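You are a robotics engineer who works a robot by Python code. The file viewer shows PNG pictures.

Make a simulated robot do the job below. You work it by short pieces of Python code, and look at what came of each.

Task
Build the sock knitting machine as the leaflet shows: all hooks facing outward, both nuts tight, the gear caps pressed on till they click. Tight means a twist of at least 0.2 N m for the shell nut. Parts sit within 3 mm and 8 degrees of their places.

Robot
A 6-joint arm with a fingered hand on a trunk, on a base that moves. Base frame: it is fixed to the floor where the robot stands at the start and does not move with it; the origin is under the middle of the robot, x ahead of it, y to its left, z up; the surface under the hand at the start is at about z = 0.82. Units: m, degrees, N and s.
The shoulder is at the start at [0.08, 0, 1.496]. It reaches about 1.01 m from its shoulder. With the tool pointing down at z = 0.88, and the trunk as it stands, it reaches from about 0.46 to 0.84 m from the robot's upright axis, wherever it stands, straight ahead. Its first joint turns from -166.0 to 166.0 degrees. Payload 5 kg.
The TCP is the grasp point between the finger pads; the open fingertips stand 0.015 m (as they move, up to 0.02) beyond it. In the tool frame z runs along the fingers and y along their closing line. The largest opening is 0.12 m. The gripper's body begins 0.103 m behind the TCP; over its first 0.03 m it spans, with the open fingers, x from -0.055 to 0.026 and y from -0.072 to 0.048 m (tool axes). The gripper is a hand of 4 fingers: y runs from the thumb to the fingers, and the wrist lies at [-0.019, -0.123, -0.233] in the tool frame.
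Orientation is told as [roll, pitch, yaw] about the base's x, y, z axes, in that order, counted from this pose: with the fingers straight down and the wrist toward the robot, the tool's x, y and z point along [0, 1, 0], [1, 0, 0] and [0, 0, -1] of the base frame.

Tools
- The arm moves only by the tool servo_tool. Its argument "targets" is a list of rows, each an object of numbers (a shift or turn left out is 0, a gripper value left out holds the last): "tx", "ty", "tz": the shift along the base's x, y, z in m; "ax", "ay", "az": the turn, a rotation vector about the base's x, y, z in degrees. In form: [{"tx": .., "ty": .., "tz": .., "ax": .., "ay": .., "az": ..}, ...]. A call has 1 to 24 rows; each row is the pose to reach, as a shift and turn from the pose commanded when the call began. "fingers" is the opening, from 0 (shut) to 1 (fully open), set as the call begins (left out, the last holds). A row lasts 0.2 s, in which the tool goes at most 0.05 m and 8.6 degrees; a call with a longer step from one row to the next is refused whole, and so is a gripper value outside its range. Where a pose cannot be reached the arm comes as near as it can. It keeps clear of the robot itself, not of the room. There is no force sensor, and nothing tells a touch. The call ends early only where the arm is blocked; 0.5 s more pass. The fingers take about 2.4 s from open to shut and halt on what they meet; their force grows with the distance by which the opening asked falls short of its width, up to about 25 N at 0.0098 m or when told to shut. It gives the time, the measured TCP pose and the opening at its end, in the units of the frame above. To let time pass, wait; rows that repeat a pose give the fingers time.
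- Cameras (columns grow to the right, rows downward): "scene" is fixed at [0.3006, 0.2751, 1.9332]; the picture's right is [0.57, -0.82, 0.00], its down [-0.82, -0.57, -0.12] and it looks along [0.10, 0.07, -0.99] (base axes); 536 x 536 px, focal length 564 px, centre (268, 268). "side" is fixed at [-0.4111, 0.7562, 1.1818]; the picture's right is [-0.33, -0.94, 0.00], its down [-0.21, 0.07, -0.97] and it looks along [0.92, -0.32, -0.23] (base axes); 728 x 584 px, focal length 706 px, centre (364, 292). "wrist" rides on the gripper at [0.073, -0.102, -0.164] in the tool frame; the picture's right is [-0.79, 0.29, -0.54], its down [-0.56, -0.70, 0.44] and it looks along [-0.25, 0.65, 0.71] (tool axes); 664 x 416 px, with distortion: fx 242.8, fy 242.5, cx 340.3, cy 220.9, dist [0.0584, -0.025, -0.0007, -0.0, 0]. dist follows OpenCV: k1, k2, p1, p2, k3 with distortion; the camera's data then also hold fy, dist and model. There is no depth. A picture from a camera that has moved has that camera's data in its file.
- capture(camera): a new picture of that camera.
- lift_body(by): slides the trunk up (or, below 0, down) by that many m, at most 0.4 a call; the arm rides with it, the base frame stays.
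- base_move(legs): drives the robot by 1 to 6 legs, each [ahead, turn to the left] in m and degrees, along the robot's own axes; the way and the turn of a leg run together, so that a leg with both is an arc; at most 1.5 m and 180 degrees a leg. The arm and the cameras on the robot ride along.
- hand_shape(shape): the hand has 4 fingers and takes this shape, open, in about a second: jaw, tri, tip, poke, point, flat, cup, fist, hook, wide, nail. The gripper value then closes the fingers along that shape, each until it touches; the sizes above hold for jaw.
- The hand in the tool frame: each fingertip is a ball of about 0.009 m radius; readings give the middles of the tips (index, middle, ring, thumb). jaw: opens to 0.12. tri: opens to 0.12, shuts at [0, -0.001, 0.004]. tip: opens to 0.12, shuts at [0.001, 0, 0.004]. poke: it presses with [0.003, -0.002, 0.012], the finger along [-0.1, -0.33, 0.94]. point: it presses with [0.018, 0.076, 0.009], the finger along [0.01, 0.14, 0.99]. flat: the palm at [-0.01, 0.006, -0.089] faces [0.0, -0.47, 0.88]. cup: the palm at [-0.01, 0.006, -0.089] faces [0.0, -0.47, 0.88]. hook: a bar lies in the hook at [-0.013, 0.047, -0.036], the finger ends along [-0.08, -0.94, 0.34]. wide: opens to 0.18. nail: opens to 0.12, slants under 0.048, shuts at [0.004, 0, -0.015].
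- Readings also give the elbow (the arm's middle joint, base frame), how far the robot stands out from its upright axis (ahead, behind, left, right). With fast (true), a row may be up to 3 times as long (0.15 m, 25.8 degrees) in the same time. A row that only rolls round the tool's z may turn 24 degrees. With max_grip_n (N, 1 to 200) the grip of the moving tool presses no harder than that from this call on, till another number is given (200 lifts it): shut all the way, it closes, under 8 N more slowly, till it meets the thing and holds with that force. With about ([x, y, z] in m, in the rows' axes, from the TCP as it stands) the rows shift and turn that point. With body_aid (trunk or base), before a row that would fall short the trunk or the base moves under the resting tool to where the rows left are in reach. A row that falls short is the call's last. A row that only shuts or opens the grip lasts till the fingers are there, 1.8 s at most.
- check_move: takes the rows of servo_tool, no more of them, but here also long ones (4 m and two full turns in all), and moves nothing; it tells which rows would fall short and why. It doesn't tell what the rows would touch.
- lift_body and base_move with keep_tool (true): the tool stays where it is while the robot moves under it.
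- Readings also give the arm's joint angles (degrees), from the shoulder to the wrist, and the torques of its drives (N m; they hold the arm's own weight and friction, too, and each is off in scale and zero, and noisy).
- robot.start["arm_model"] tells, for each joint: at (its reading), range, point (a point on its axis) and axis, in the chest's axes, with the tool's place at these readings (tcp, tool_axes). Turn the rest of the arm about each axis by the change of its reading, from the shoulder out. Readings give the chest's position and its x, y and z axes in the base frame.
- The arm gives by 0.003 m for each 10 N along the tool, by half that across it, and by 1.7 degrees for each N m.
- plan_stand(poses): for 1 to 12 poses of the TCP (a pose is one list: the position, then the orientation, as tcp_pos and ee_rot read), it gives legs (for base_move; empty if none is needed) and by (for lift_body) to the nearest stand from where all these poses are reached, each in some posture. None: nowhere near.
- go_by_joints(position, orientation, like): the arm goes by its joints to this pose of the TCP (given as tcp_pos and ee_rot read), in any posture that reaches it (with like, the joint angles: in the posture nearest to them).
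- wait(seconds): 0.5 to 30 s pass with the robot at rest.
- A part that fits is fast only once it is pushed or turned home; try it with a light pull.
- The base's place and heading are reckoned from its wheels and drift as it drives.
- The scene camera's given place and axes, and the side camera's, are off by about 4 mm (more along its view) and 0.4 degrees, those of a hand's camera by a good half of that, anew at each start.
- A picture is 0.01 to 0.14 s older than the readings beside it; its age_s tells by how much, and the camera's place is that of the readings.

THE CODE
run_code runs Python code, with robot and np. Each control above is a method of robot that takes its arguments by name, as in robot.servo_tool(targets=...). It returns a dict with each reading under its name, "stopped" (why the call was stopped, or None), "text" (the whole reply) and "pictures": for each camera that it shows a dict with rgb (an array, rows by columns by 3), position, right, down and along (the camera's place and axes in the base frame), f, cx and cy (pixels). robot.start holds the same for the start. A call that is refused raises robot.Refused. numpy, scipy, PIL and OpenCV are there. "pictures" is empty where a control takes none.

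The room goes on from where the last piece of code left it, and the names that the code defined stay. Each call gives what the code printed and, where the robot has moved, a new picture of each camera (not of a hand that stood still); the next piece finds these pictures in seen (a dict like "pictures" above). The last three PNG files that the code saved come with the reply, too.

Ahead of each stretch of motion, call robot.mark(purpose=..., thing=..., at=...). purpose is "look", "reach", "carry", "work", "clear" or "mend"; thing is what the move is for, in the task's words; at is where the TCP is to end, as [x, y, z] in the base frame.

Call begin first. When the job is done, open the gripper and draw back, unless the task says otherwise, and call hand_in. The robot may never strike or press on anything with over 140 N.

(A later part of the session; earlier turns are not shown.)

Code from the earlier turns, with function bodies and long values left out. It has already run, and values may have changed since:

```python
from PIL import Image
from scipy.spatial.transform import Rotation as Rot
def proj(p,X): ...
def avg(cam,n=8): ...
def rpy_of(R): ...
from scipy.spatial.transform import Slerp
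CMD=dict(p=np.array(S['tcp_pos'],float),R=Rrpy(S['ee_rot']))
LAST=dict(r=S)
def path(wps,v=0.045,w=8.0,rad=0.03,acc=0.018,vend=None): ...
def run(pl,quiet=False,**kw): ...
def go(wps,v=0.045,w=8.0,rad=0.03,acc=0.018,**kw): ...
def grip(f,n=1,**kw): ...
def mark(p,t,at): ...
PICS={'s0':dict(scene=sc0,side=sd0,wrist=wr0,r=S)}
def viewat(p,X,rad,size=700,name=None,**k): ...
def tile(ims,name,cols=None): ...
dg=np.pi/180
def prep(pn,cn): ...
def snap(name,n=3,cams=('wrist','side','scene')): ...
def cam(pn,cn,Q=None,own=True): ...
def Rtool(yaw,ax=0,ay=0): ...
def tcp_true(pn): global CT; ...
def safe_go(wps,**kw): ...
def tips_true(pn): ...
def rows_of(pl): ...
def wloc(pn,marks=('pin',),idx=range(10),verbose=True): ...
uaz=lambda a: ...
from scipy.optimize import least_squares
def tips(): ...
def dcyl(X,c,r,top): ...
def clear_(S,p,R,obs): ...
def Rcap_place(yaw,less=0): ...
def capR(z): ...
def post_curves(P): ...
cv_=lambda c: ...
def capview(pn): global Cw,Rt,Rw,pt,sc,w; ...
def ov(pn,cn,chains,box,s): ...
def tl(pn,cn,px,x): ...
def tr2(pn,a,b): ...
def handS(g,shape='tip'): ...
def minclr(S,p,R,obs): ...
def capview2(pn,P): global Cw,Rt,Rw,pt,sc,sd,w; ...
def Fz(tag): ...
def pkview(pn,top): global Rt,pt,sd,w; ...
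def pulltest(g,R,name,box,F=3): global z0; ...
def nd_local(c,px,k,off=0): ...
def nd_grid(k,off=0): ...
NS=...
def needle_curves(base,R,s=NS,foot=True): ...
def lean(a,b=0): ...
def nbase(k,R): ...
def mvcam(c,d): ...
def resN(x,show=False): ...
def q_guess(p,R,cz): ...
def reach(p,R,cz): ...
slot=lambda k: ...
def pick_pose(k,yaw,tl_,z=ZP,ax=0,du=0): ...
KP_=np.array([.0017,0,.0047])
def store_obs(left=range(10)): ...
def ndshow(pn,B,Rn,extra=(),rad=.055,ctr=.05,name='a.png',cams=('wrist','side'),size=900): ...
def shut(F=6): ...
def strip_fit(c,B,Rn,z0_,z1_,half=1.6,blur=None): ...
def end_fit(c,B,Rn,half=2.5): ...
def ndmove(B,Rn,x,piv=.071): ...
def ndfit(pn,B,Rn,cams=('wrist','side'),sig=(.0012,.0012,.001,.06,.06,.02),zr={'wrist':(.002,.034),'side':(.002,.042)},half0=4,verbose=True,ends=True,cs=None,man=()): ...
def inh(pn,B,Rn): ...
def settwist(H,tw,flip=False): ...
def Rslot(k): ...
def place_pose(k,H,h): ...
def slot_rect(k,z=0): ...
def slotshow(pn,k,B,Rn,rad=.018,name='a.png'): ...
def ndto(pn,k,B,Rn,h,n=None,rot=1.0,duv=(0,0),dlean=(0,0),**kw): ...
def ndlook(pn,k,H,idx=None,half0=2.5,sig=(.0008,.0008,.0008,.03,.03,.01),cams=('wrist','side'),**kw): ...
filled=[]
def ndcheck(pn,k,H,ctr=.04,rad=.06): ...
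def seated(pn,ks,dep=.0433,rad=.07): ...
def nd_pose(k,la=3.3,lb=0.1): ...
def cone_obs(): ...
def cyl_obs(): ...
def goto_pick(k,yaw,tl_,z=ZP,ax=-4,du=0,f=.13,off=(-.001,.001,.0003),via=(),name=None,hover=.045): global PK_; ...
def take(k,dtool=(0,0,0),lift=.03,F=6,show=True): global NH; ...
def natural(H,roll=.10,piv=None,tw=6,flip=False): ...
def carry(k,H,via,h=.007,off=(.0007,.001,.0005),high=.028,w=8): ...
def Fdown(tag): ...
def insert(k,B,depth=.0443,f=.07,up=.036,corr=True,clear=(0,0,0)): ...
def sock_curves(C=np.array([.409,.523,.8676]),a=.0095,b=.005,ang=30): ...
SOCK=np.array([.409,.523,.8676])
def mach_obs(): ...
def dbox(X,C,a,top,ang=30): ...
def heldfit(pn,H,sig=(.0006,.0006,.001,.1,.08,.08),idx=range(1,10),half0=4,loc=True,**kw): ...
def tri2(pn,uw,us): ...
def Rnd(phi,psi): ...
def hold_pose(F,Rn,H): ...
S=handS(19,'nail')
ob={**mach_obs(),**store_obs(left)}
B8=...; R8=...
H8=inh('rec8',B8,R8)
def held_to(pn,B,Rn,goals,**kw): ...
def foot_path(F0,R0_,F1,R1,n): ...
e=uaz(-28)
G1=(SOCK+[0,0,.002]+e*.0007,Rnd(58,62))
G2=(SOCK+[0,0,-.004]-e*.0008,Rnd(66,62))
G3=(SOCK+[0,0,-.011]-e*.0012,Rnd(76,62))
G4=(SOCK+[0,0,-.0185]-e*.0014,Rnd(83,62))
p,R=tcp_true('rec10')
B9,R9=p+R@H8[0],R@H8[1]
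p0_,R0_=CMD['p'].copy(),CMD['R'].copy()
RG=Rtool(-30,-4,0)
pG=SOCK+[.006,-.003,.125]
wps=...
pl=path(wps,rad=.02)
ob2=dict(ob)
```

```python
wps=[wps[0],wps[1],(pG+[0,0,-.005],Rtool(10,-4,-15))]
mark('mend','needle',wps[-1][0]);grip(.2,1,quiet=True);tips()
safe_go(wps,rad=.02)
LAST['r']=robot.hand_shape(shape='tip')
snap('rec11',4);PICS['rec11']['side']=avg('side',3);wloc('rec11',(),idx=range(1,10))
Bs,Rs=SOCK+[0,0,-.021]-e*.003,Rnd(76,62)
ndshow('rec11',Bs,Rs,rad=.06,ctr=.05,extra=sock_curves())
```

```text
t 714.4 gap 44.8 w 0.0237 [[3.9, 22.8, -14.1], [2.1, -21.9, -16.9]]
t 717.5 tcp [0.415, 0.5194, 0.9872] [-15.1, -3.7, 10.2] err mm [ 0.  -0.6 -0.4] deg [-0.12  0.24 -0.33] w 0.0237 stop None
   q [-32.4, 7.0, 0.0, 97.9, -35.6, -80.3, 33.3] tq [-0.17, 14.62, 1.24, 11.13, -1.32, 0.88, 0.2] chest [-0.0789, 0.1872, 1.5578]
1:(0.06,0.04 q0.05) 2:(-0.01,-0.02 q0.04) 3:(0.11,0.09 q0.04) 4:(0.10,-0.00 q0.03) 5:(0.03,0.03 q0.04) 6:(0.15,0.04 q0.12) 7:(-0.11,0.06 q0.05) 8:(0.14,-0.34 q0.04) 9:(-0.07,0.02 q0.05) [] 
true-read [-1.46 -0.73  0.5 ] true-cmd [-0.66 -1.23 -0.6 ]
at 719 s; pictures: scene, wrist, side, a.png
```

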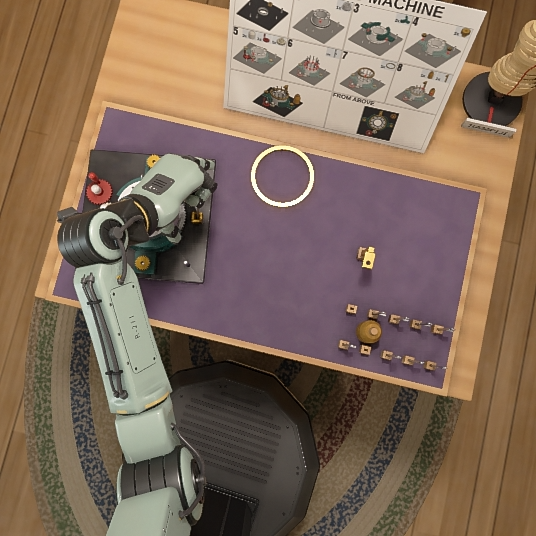

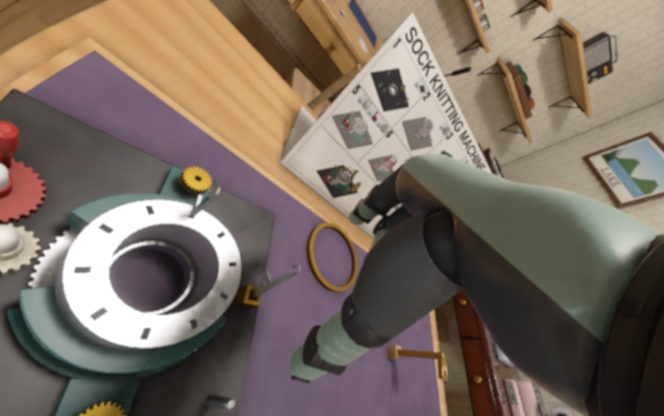

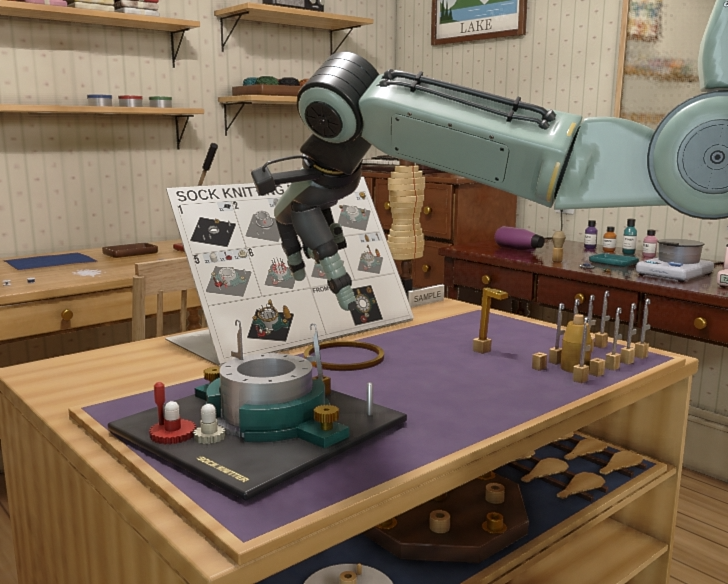

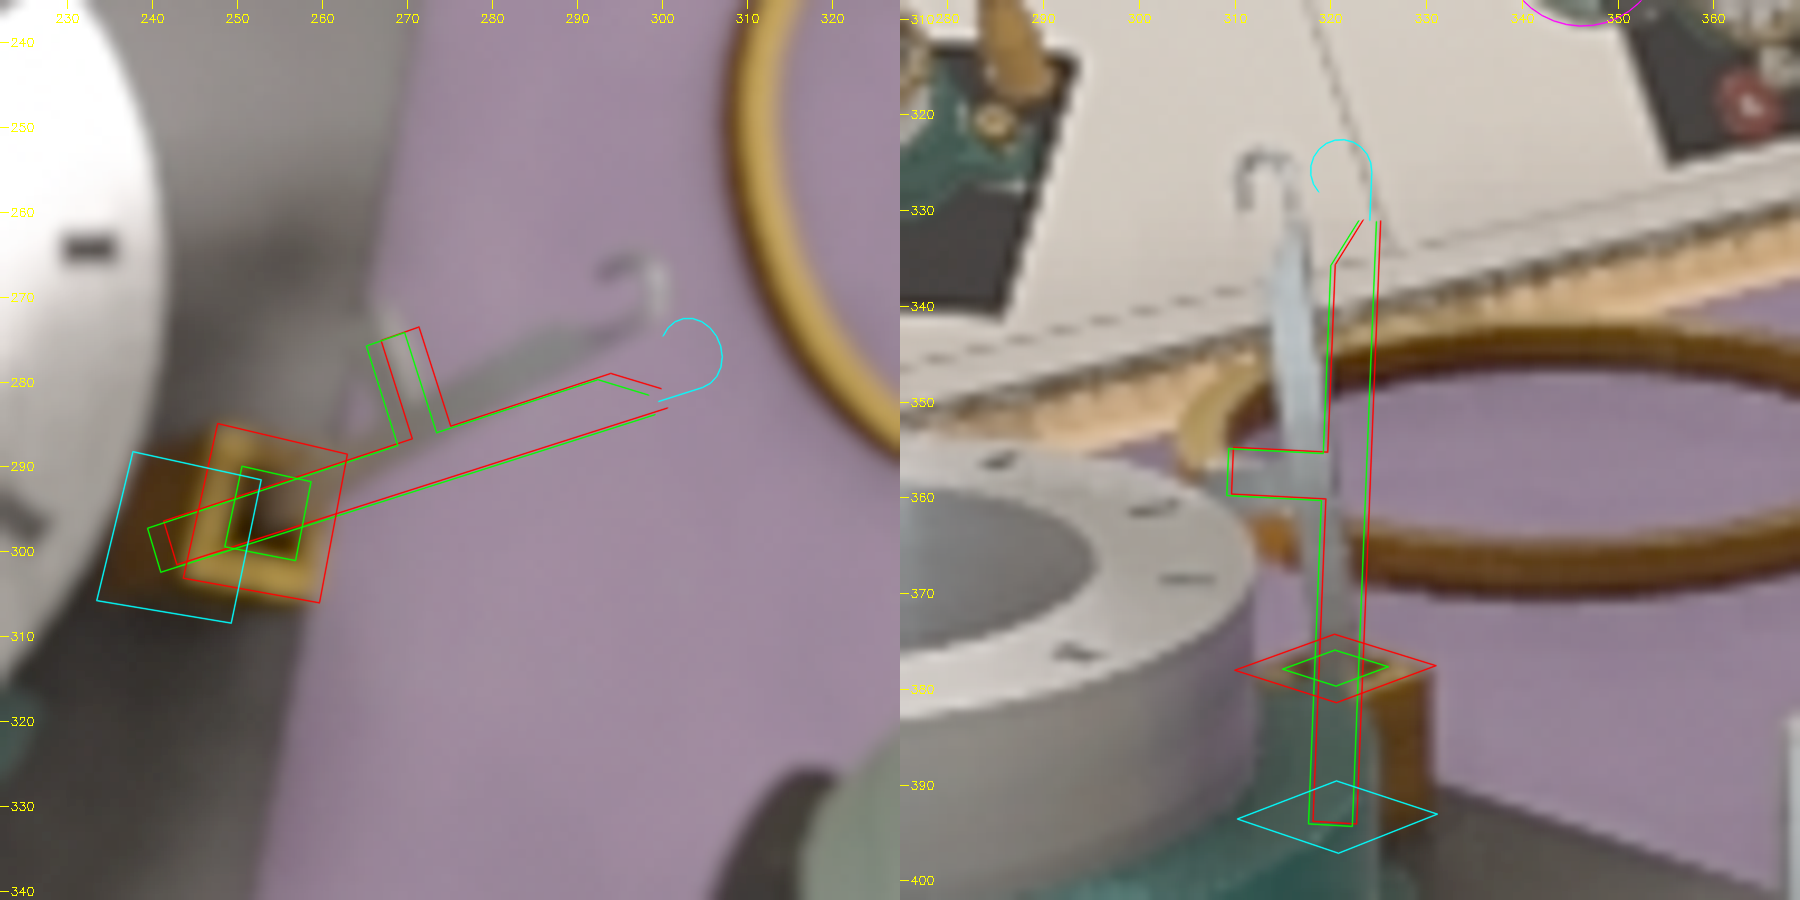

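```python
def pose_man(pn,B,Rn,man,extra=None):
    cs={cn:cam(pn,cn) for cn in('wrist','side','scene') if cn in PICS[pn]}
    def res(x):
        B2,R2=ndmove(B,Rn,x,piv=.02);r=list(np.ravel([(proj(cs[cn],B2+R2@np.array(l))-uv)/.5 for cn,l,uv in man]))
        return np.r_[r,extra(B2,R2) if extra else [],x/[.01,.01,.01,.5,.5,1]]
    s=least_squares(res,np.zeros(6),x_scale=[.001]*3+[.02]*3);print(np.round(s.fun,1));return ndmove(B,Rn,s.x,piv=.02)
man=[('wrist',(.0024,0,.0917),(299.6,268.3)),('wrist',(.016,0,.0465),(266.3,271.2)),('side',(.0024,0,.0917),(313,323.8)),('side',(.016,0,.0465),(307.3,359)),('side',(0,0,.03),(320,370))]
Bs,Rs=pose_man('rec11',Bs,Rs,man,lambda B,R:np.r_[(B[2]-.847)/.001,((B+R[:,2]*.01)[:2]-SOCK[:2])/.0015])
Bs,Rs=ndfit('rec11',Bs,Rs,sig=(.001,.001,.001,.03,.03,.2),zr={'wrist':(.052,.074),'side':(.026,.074)},half0=2,ends=False,man=man)
print(np.round((Bs-SOCK)*1e3,1),'axis',np.round(Rs[:,2],3),'hook az',np.degrees(np.arctan2(Rs[1,0],Rs[0,0])),'lean u,v',np.degrees(-Rs[2,:2]))
ndshow('rec11',Bs,Rs,rad=.06,ctr=.05,extra=sock_curves())
```

```text
[ 0.  -0.3  0.3  1.3 -0.2 -1.1 -0.7 -0.8 -0.6  1.4 -0.8  0.4 -0.8  0.1 -0.1  0.  -0.2  0.2 -0.2]
fit [ 0.6 -0.9 -0.4] [-1.2 -0.   2.8] [('w', 55, 1.3), ('w', 64, 1.3), ('s', 30, -0.8), ('s', 38, -0.8), ('s', 46, -0.3), ('s', 54, 0.6), ('s', 62, 0.6), ('s', 70, 0.5)] []
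[  0.9  -2.5 -22.2] axis [0.167 0.057 0.984] hook az 55.92640156905203 lean u,v [ 8.0942 -6.0347]
at 719 s; pictures: a.png
```

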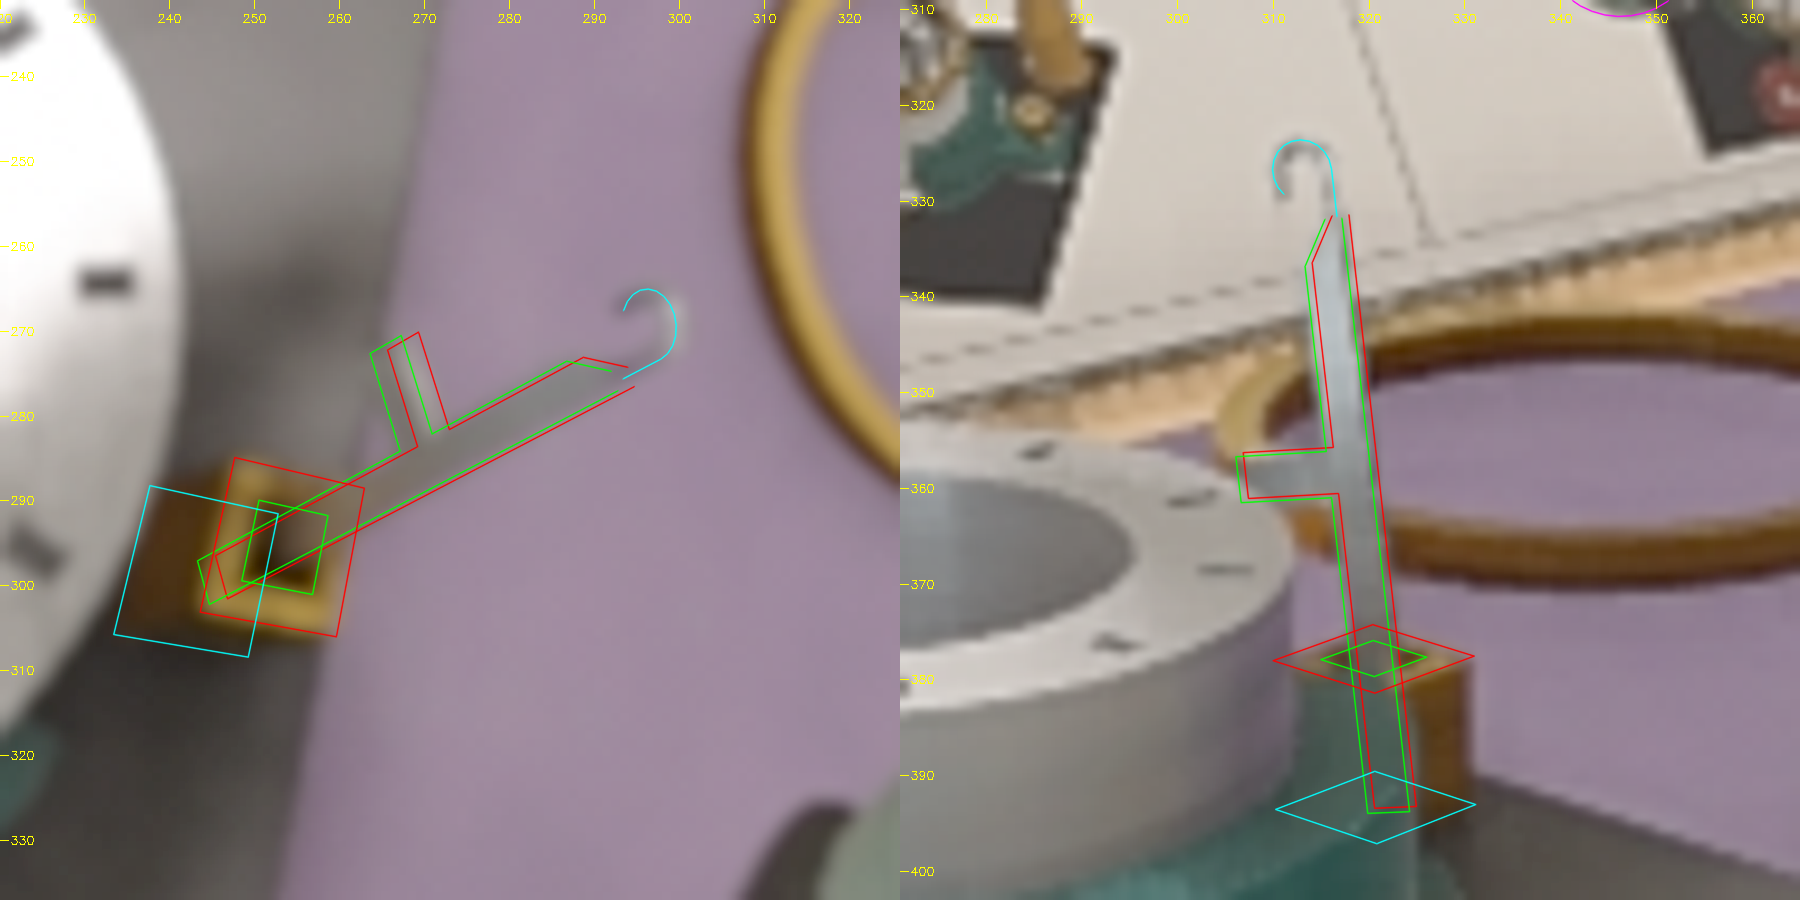

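```python
print(KP_)
Bs=Bs+[-.0007,.0004,.0008]
RG=Rtool(-40,0,-8);G=Bs+Rs[:,2]*.0725;pG=G-RG@KP_;print('needle axis in tool',np.round(RG.T@Rs,3),reach(pG,RG,1.558))
tg=pG+[.0008,.0011,.0007];wps=[(tg+Rs[:,2]*.045,RG),(tg,RG,.012)];pl=path(wps,rad=.02,w=5.5)
print(len(pl),[minclr(handS(19+max(16,120-10*i)),p_,R_,mach_obs()) for i,(p_,R_) in enumerate(pl)])
mark('mend','needle',tg);safe_go(wps,rad=.02,w=5.5,fingers=.13,max_grip_n=20);tips()
snap('rec12',4);PICS['rec12']['side']=avg('side',3);wloc('rec12',(),idx=range(1,10))
T=tips_true('rec12');print('tips in needle frame',np.round((T[[0,3]]-Bs)@Rs*1e3,1))
ndshow('rec12',Bs,Rs,rad=.06,ctr=.05,extra=sock_curves())
```

```text
[0.0017 0.     0.0047]
needle axis in tool [[ 0.995 -0.102  0.012]
 [-0.102 -0.991  0.091]
 [ 0.003 -0.092 -0.996]] (np.float64(18.397772728319737), array([-32.6856,  21.47  ,   0.    ,  68.7237, -37.2858, -96.6022,  85.1079]), np.float64(0.6621462476900777))
15 [('cyl', 73), ('cyl', 68), ('cyl', 64), ('cyl', 61), ('cyl', 59), ('cyl', 57), ('cyl', 55), ('cyl', 54), ('cyl', 53), ('cyl', 52), ('cyl', 51), ('cyl', 42), ('cyl', 33), ('cyl', 24), ('cyl', 18)]
t 721.9 tcp [0.4214, 0.526, 0.9227] [-7.8, 0.1, -40.4] err mm [-0.1  0.7 -0.5] deg [ 0.22 -0.05 -0.4 ] w 0.0142 stop None
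   q [-32.6, 21.8, 0.0, 68.3, -37.1, -96.5, 85.4] tq [-0.37, 19.41, 0.57, 9.33, -1.35, -0.23, 0.21] chest [-0.0792, 0.1868, 1.5578]
t 721.9 gap 35.8 w 0.0142 [[1.8, 17.1, 5.2], [0.3, -18.7, 4.5]]
1:(-0.00,-0.00 q0.04) 2:(-1.50,-2.00 qnan) 3:(-1.50,-2.00 qnan) 4:(-1.50,-2.00 qnan) 5:(-1.50,-2.00 qnan) 6:(0.02,-0.02 q0.04) 7:(0.10,0.00 q0.03) 8:(-0.11,-0.30 q0.08) 9:(0.00,0.04 q0.03) [] 
true-read [-0.74 -0.89 -0.17] true-cmd [-0.8  -0.19 -0.66]
tips in needle frame [[ -1.  -16.5  73.6]
 [  1.4  19.2  71.2]]
at 722 s; pictures: scene, wrist, side, a.png
```

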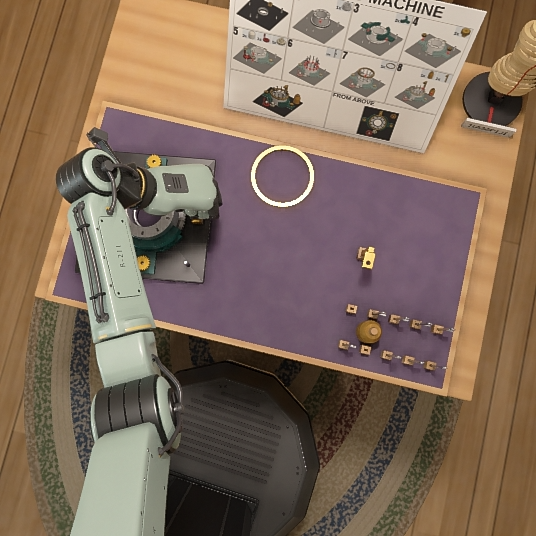

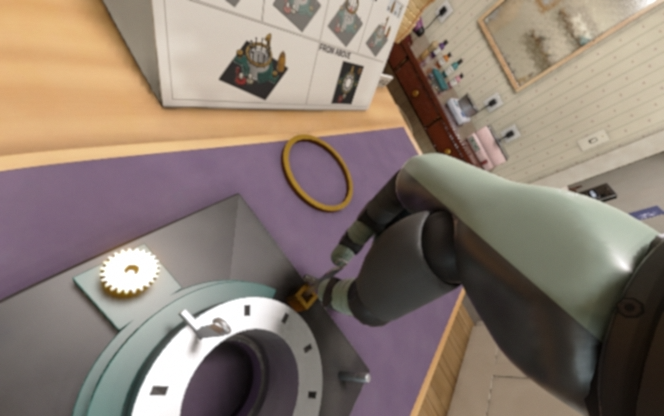

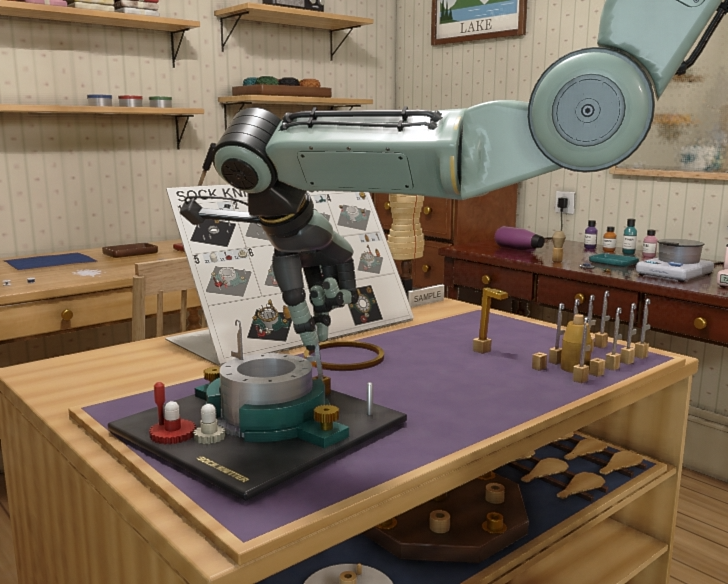

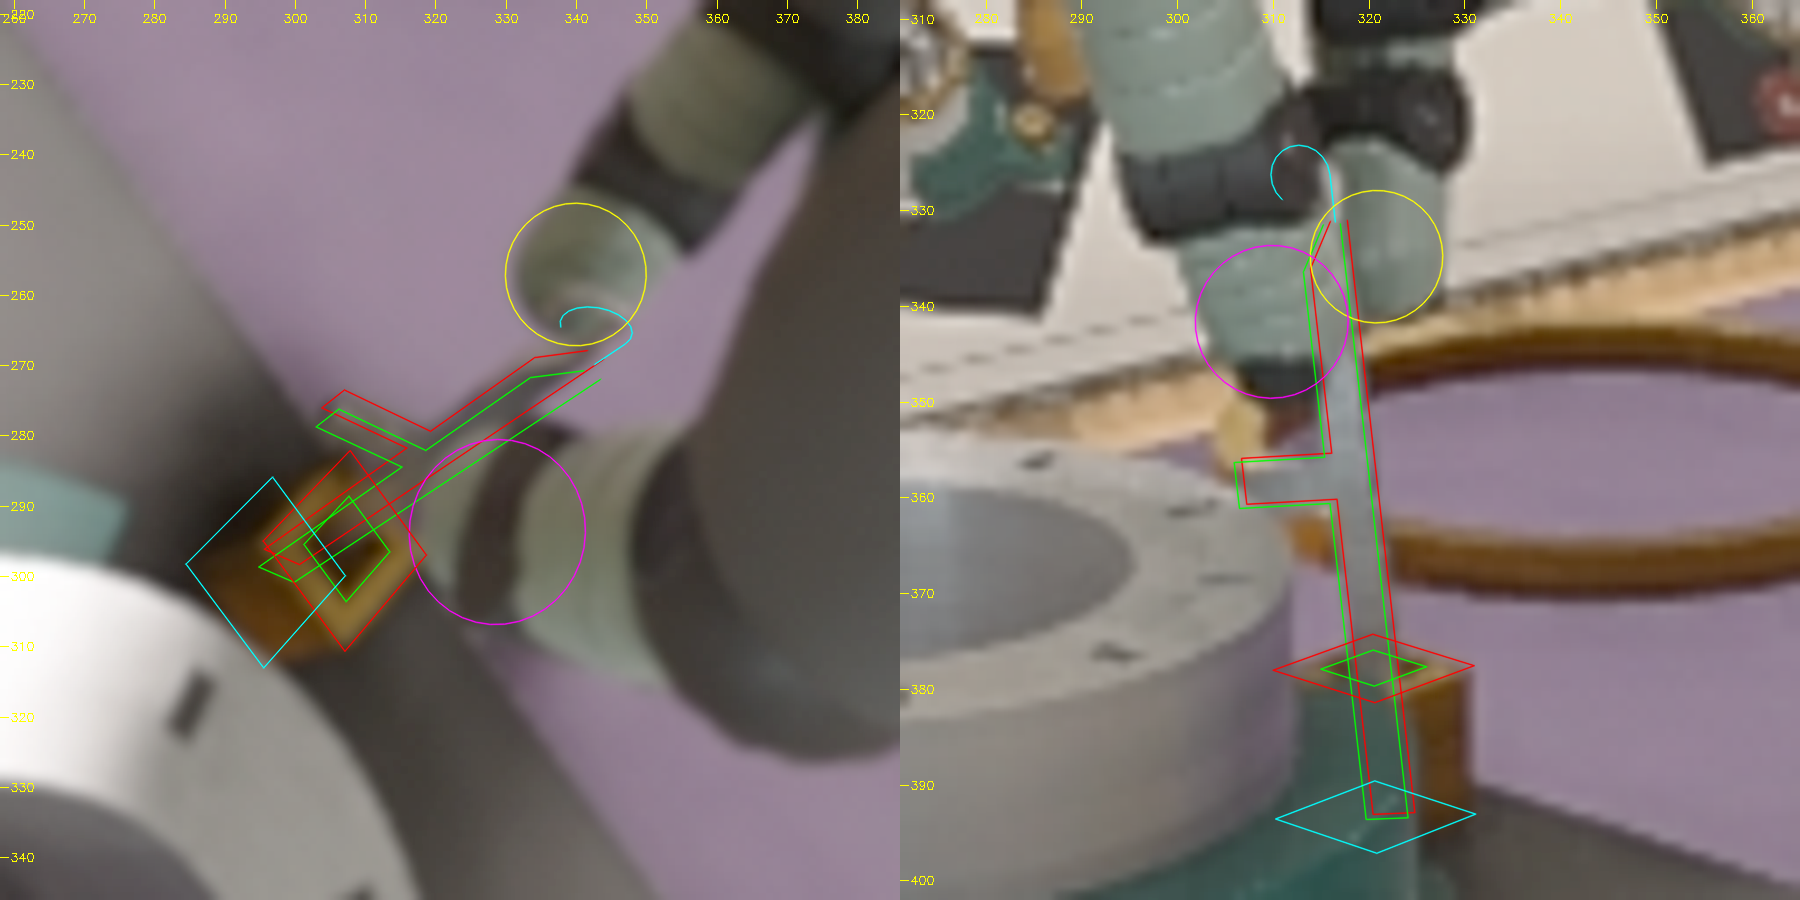

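```python
def vis_slots(pn,k=None):
    prep(pn,'wrist');c=cam(pn,'wrist');o=[]
    for j in range(10):
        uv=proj(c,slot(j))
        if j!=k and j not in filled and 12<uv[0]<650 and 10<uv[1]<404: o.append(j)
    return o
shut(8)
mark('mend','needle',CMD['p']+[0,0,.045]);go([(CMD['p']+Rs[:,2]*.02,None,.009),(CMD['p']+Rs[:,2]*.02+[-.003,0,.028],None,.012)],rad=.01,quiet=True);tips()
snap('rec13',4);PICS['rec13']['side']=avg('side',3);wloc('rec13',(),idx=vis_slots('rec13'))
H0=((Bs-pG)@RG,RG.T@Rs);H0=natural(H0,roll=.09,tw=6,flip=True);p,R=tcp_true('rec13')
B1,R1=ndfit('rec13',p+R@H0[0],R@H0[1]);NH=inh('rec13',B1,R1);ndshow('rec13',B1,R1)
```

```text
t 723.0 gap 16.5 w 0.0002 [[2.4, 3.7, 5.0], [0.3, -12.6, 3.5]]
t 724.5 gap 16.5 w 0.0002 [[2.4, 3.7, 5.0], [0.3, -12.6, 3.5]]
1:(0.01,-0.03 q0.04) 6:(-0.03,-0.01 q0.03) 7:(0.05,0.00 q0.02) 8:(-0.03,-0.19 q0.03) 9:(0.04,0.18 q0.03) [] 
true-read [-0.98 -0.24  0.48] true-cmd [-0.88 -0.98 -1.49]
fit [ 1.6  1.2 -1.4] [-2.5  2.2  0. ] [('w', 6, 0.7), ('w', 14, -0.6), ('w', 22, -0.5), ('w', 30, 0.2), ('s', 6, -0.4), ('s', 14, 0.2), ('s', 22, -0.1), ('s', 30, 0.6), ('s', 38, 0.6)] [('w', -0.7), ('s', 1.1)]
in hand: foot [-0.2 -4.7 78.3] axis [ 0.047  0.043 -0.998] hook [ 0.993 -0.108  0.042]
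at 725 s; pictures: scene, wrist, side, a.png
```

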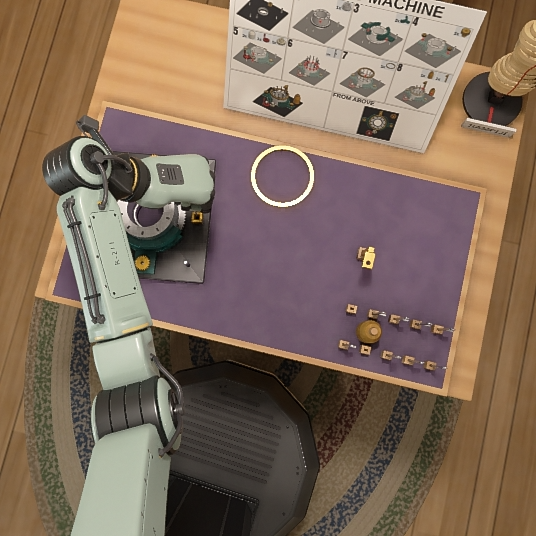

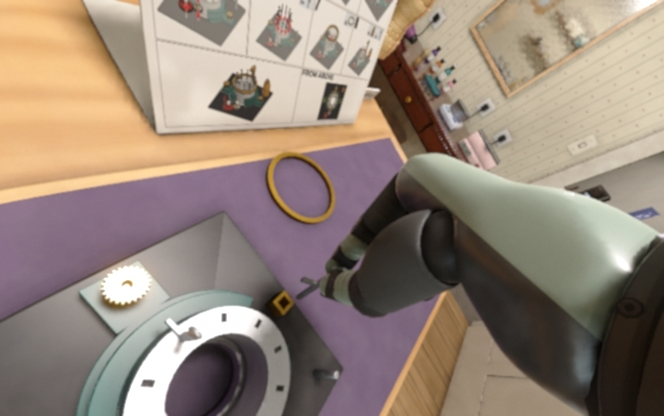

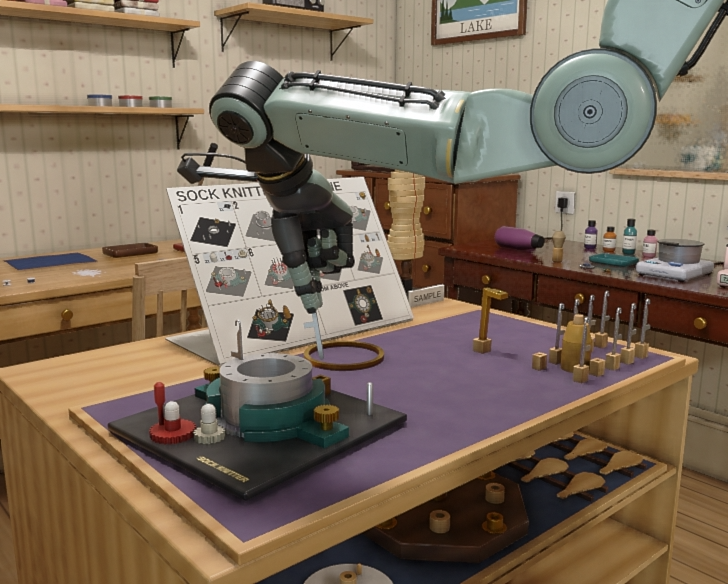

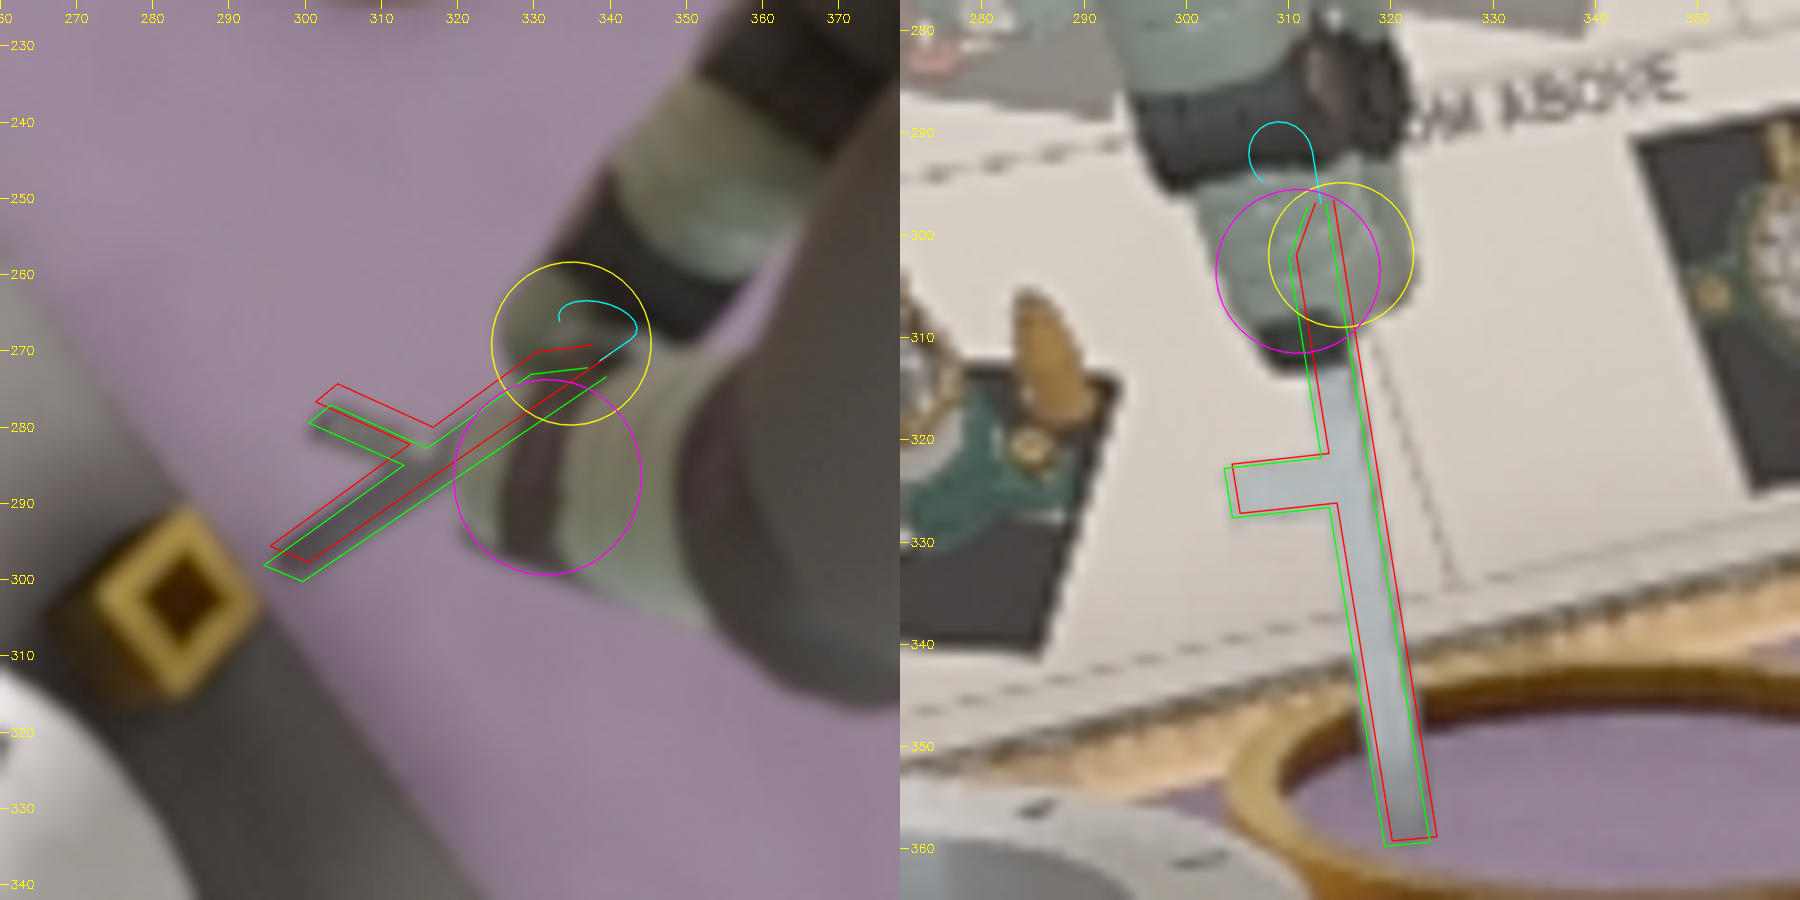

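```python
for k,d in PICS.items():
    if k.startswith(('n0','n6','n1','s0','s6')): r=d['r'];print(k,r['grip_width'],np.round(np.array(r['fingertips'])[[0,3]]*1e3,1).tolist())
```

```text
s0 0.1195 [[8.1, 67.8, 3.8], [0.3, -69.2, 1.9]]
n0_pre 0.0166 [[1.4, 18.3, 5.0], [-0.2, -19.3, 4.4]]
n0_g 0.0001 [[3.6, 7.7, 5.6], [0.8, -11.1, 4.3]]
n0_l 0.0001 [[3.1, 3.7, 5.1], [0.3, -11.2, 4.5]]
n0_o 0.0001 [[3.1, 7.4, 5.1], [-0.2, -9.9, 3.2]]
n0_o2 0.0001 [[3.1, 7.4, 5.1], [-0.2, -9.9, 3.2]]
n0_i 0.0001 [[3.1, 7.4, 5.1], [-0.2, -9.9, 3.2]]
n0_i2 0.0001 [[3.1, 7.4, 5.1], [-0.2, -9.9, 3.2]]
n0_done 0.0094 [[1.9, 13.7, 5.2], [1.1, -14.2, 2.9]]
n6_pre 0.0094 [[1.9, 13.7, 5.2], [1.1, -14.2, 2.9]]
n6_l 0.0 [[3.0, 7.3, 5.2], [0.3, -9.9, 2.8]]
n6_o 0.0 [[3.0, 7.3, 5.2], [0.3, -9.9, 2.8]]
n6_o2 0.0 [[3.0, 7.3, 5.2], [0.3, -9.9, 2.8]]
s6_in 0.0 [[3.2, 6.2, 4.8], [-0.1, -7.9, 3.2]]
s6_done 0.0089 [[1.6, 12.8, 5.0], [-0.3, -14.5, 2.9]]
at 725 s; pictures: none, as the robot has not moved
```

```python
ZB=.04645
def butt_frame(B,Rn): return B+Rn[:,2]*ZB,np.c_[Rn[:,2],-Rn[:,1],Rn[:,0]]
def ndfit2(pn,B,Rn,cams=('wrist','side'),sig=(.0012,.0012,.001,.06,.06,.02),zr={'wrist':(.003,.036),'side':(.003,.042)},half0=3,verbose=True,ends=('side',),butt=('wrist','side'),man=(),cs=None):
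    sig=np.array(sig);x=np.zeros(6);cs=cs or {cn:cam(pn,cn) for cn in cams}
    for it in range(4):
        B1,R1=ndmove(B,Rn,x);ob=[];en=[];bu=[]
        for cn,c in cs.items():
            h=(half0 if cn=='wrist' else half0*.65) if it==0 else 1.3
            for a_ in np.arange(zr[cn][0],zr[cn][1]-.007,.008):
                o=strip_fit(c,B1,R1,a_,a_+.008,h)
                if o['ok'] and o['q']<.16 and o['con']>8: ob.append((cn,c,o))
            if cn in butt and np.linalg.norm(proj(c,B1+R1@[.016,0,ZB])-proj(c,B1+R1@[0,0,ZB]))>7:
                o=strip_fit(c,*butt_frame(B1,R1),.0075,.014,max(h,2.2 if it<2 else 0))
                if o['ok'] and o['q']<.2 and o['con']>8: bu.append((cn,c,o))
            if cn in ends and it>0:
                o=end_fit(c,B1,R1,2 if it==1 else 1.5)
                if o['ok']: en.append((cn,c,o))
        def res(x):
            B2,R2=ndmove(B,Rn,x)
            return np.r_[[(proj(c,B2+R2[:,2]*o['z'])-o['uv'])@o['n']/(.2+2*o['q']) for _,c,o in ob],[(proj(c,B2+R2@[o['z'],0,ZB])-o['uv'])@o['n']/(.15+2*o['q']) for _,c,o in bu],
                         [(proj(c,B2+R2[:,1]*o['vs']*NS['ht'])-o['uv'])@o['t']/.6 for _,c,o in en],np.ravel([(proj(cs[cn],B2+R2@np.array(l))-uv)/.35 for cn,l,uv in man]),x/sig]
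        s=least_squares(res,x,loss='soft_l1',x_scale=sig);x=s.x
    C=np.linalg.inv(s.jac.T@s.jac);Jf=np.array([(ndmove(B,Rn,x+np.eye(6)[i]*1e-5)[0]-ndmove(B,Rn,x)[0])@Rn/1e-5 for i in range(6)]).T
    if verbose: print('fit',np.round(x[:3]*1e3,1),np.round(x[3:]/dg,1),' '.join('%s%d:%.1f'%(cn[0],o['z']*1e3,r_) for (cn,c,o),r_ in zip(ob,s.fun)),'| butt',' '.join('%s:%.1f'%(cn[0],r_) for (cn,c,o),r_ in zip(bu,s.fun[len(ob):])),'| end',' '.join('%s:%.1f'%(cn[0],r_) for (cn,c,o),r_ in zip(en,s.fun[len(ob)+len(bu):])),'| foot sd',np.round(np.sqrt(np.diag(Jf@C@Jf.T))*1e3,2))
    return ndmove(B,Rn,x)
B2,R2=ndfit2('rec13',B1,R1,sig=(.002,.002,.002,.06,.06,.03));NH=inh('rec13',B2,R2);ndshow('rec13',B2,R2)
for pn,k in(('n0_o',0),('n0_o2',0),('n6_o',6),('n6_o2',6)):
    p,R=tcp_true(pn);H_=natural((np.array([.0015,-.008,.076]),np.diag([-1.,1,-1])),roll=.08)
    print(pn,np.round(rpy_of(R),1))
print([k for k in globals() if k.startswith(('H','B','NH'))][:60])
```

```text
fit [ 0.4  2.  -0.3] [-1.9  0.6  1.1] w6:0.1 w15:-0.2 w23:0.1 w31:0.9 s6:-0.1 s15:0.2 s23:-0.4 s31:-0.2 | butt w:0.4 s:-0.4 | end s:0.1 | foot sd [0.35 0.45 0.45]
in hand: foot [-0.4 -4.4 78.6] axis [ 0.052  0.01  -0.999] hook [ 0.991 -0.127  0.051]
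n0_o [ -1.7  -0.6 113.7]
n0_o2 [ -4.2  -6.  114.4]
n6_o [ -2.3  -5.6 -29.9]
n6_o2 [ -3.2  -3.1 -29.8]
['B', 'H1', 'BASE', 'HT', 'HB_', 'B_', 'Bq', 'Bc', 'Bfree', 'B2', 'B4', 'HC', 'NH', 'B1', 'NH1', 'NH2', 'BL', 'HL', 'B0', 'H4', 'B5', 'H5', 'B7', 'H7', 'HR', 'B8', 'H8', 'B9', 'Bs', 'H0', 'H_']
at 725 s; pictures: a.png
```

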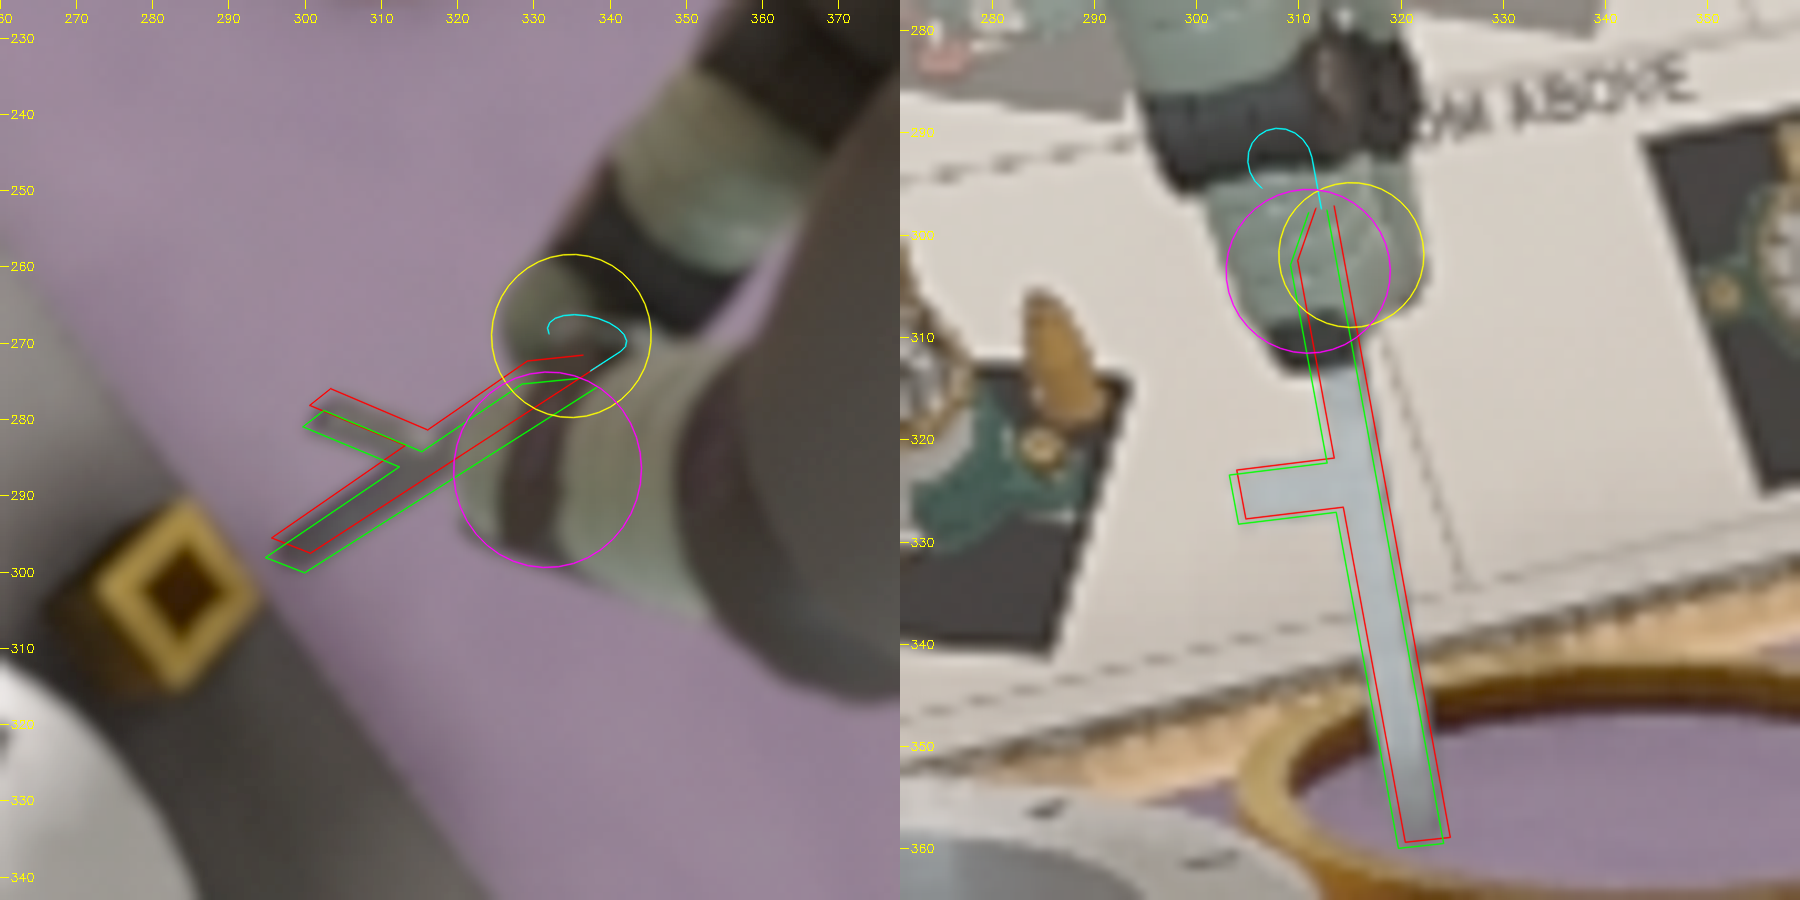

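```python
def ndlook2(pn,k,H,half0=2.5,sig=(.0008,.0008,.0008,.03,.03,.01),idx=None,show=True,**kw):
    snap(pn,5,('wrist','side'));PICS[pn]['side']=avg('side',4)
    wloc(pn,(),idx=idx or vis_slots(pn,k),verbose=False)
    p,R=tcp_true(pn);print('true-cmd',np.round((p-CMD['p'])*1e3,1),'t',LAST['r']['time_s'])
    B,Rn=ndfit2(pn,p+R@H[0],R@H[1],sig=sig,half0=half0,**kw);H1=inh(pn,B,Rn)
    print('foot-slot (u,v,z)',np.round((B-slot(k))@Rslot(k)*1e3,2),'lean u,v',np.round(Rn[:,2]@Rslot(k)[:,:2]/dg,1),'twist',np.round(Rn[:,0]@Rslot(k)[:,1]/dg,1))
    if show:
        cs=[cam(pn,cn) for cn in('wrist','side')]
        tile([viewat(c,slot(k)+[0,0,.004],.012,640,gam=.7,grid=5,curves=cv_) for cv_ in(needle_curves(B,Rn)[:2]+[slot_rect(k)],()) for c in cs][::1]+[viewat(c,B+Rn[:,2]*.04,.05,640,gam=.7,grid=10,curves=needle_curves(B,Rn)+[slot_rect(k)]) for c in cs],'a.png',2)
        im=np.array(Image.open('a.png'));h=im.shape[0]//3;w=im.shape[1]//2
        Image.fromarray(np.vstack([np.hstack([im[i*h:(i+1)*h,j*w:(j+1)*w] for i in range(3)]) for j in range(2)])).save('a.png')
    return B,Rn,H1
k=3;p,R=place_pose(k,NH,.007);tg=p+[.0008,.001,.001];print(np.round(rpy_of(R),1),np.round(reach(tg,R,1.558)[::2],2))
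wps=[(CMD['p']+[-.012,.006,.040],Rtool(-22,0,-6)),(tg+[.01,-.012,.018],Rot.from_rotvec([0,0,-8*dg]).as_matrix()@R),(tg,R,.012)];pl=path(wps,rad=.02,w=7)
S=np.vstack([handS(20),[np.r_[NH[0]+NH[1][:,2]*z,.003] for z in np.arange(.003,.07,.006)],[np.r_[NH[0]+NH[1]@[.014,0,.046],.003]]])
print(len(pl),[minclr(S,p_,R_,mach_obs()) for p_,R_ in pl])
mark('carry','needle',tg);safe_go(wps,rad=.02,w=7)
B1,R1,NH1=ndlook2('r3_o',k,NH,half0=4,sig=(.001,.001,.001,.05,.05,.02))
```

```text
[ 3.  -0.6 40.8] [44.57  0.53]
14 [('shell', 29), ('cyl', 34), ('cyl', 35), ('cyl', 33), ('cyl', 28), ('cyl', 27), ('cyl', 27), ('cyl', 26), ('cyl', 26), ('cyl', 26), ('cyl', 26), ('cyl', 21), ('cyl', 13), ('cyl', 8)]
t 727.7 tcp [0.3346, 0.6319, 0.9889] [2.9, -0.4, 40.3] err mm [ 0.2 -1.  -3. ] deg [-0.19  0.07 -0.53] w 0.0002 stop None
   q [-33.0, 5.3, 0.0, 102.1, -4.1, -70.1, 11.2] tq [-0.31, 14.22, 1.18, 11.23, 0.08, 1.31, 0.21] chest [-0.0792, 0.1869, 1.5578]
true-cmd [-0.4 -1.8 -1.5] t 727.7
fit [-0.5 -0.4 -0.7] [-2.4  4.7 -0. ] w6:-0.1 w15:-2.0 s15:1.9 | butt w:-0.0 | end s:0.6 | foot sd [1.64 2.12 0.95]
in hand: foot [-6.3 -0.3 78.8] axis [ 0.129 -0.042 -0.991] hook [ 0.983 -0.125  0.133]
foot-slot (u,v,z) [-7.28 -2.84  6.08] lean u,v [4.8 2.2] twist -0.7
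at 728 s; pictures: scene, wrist, side, a.png
```

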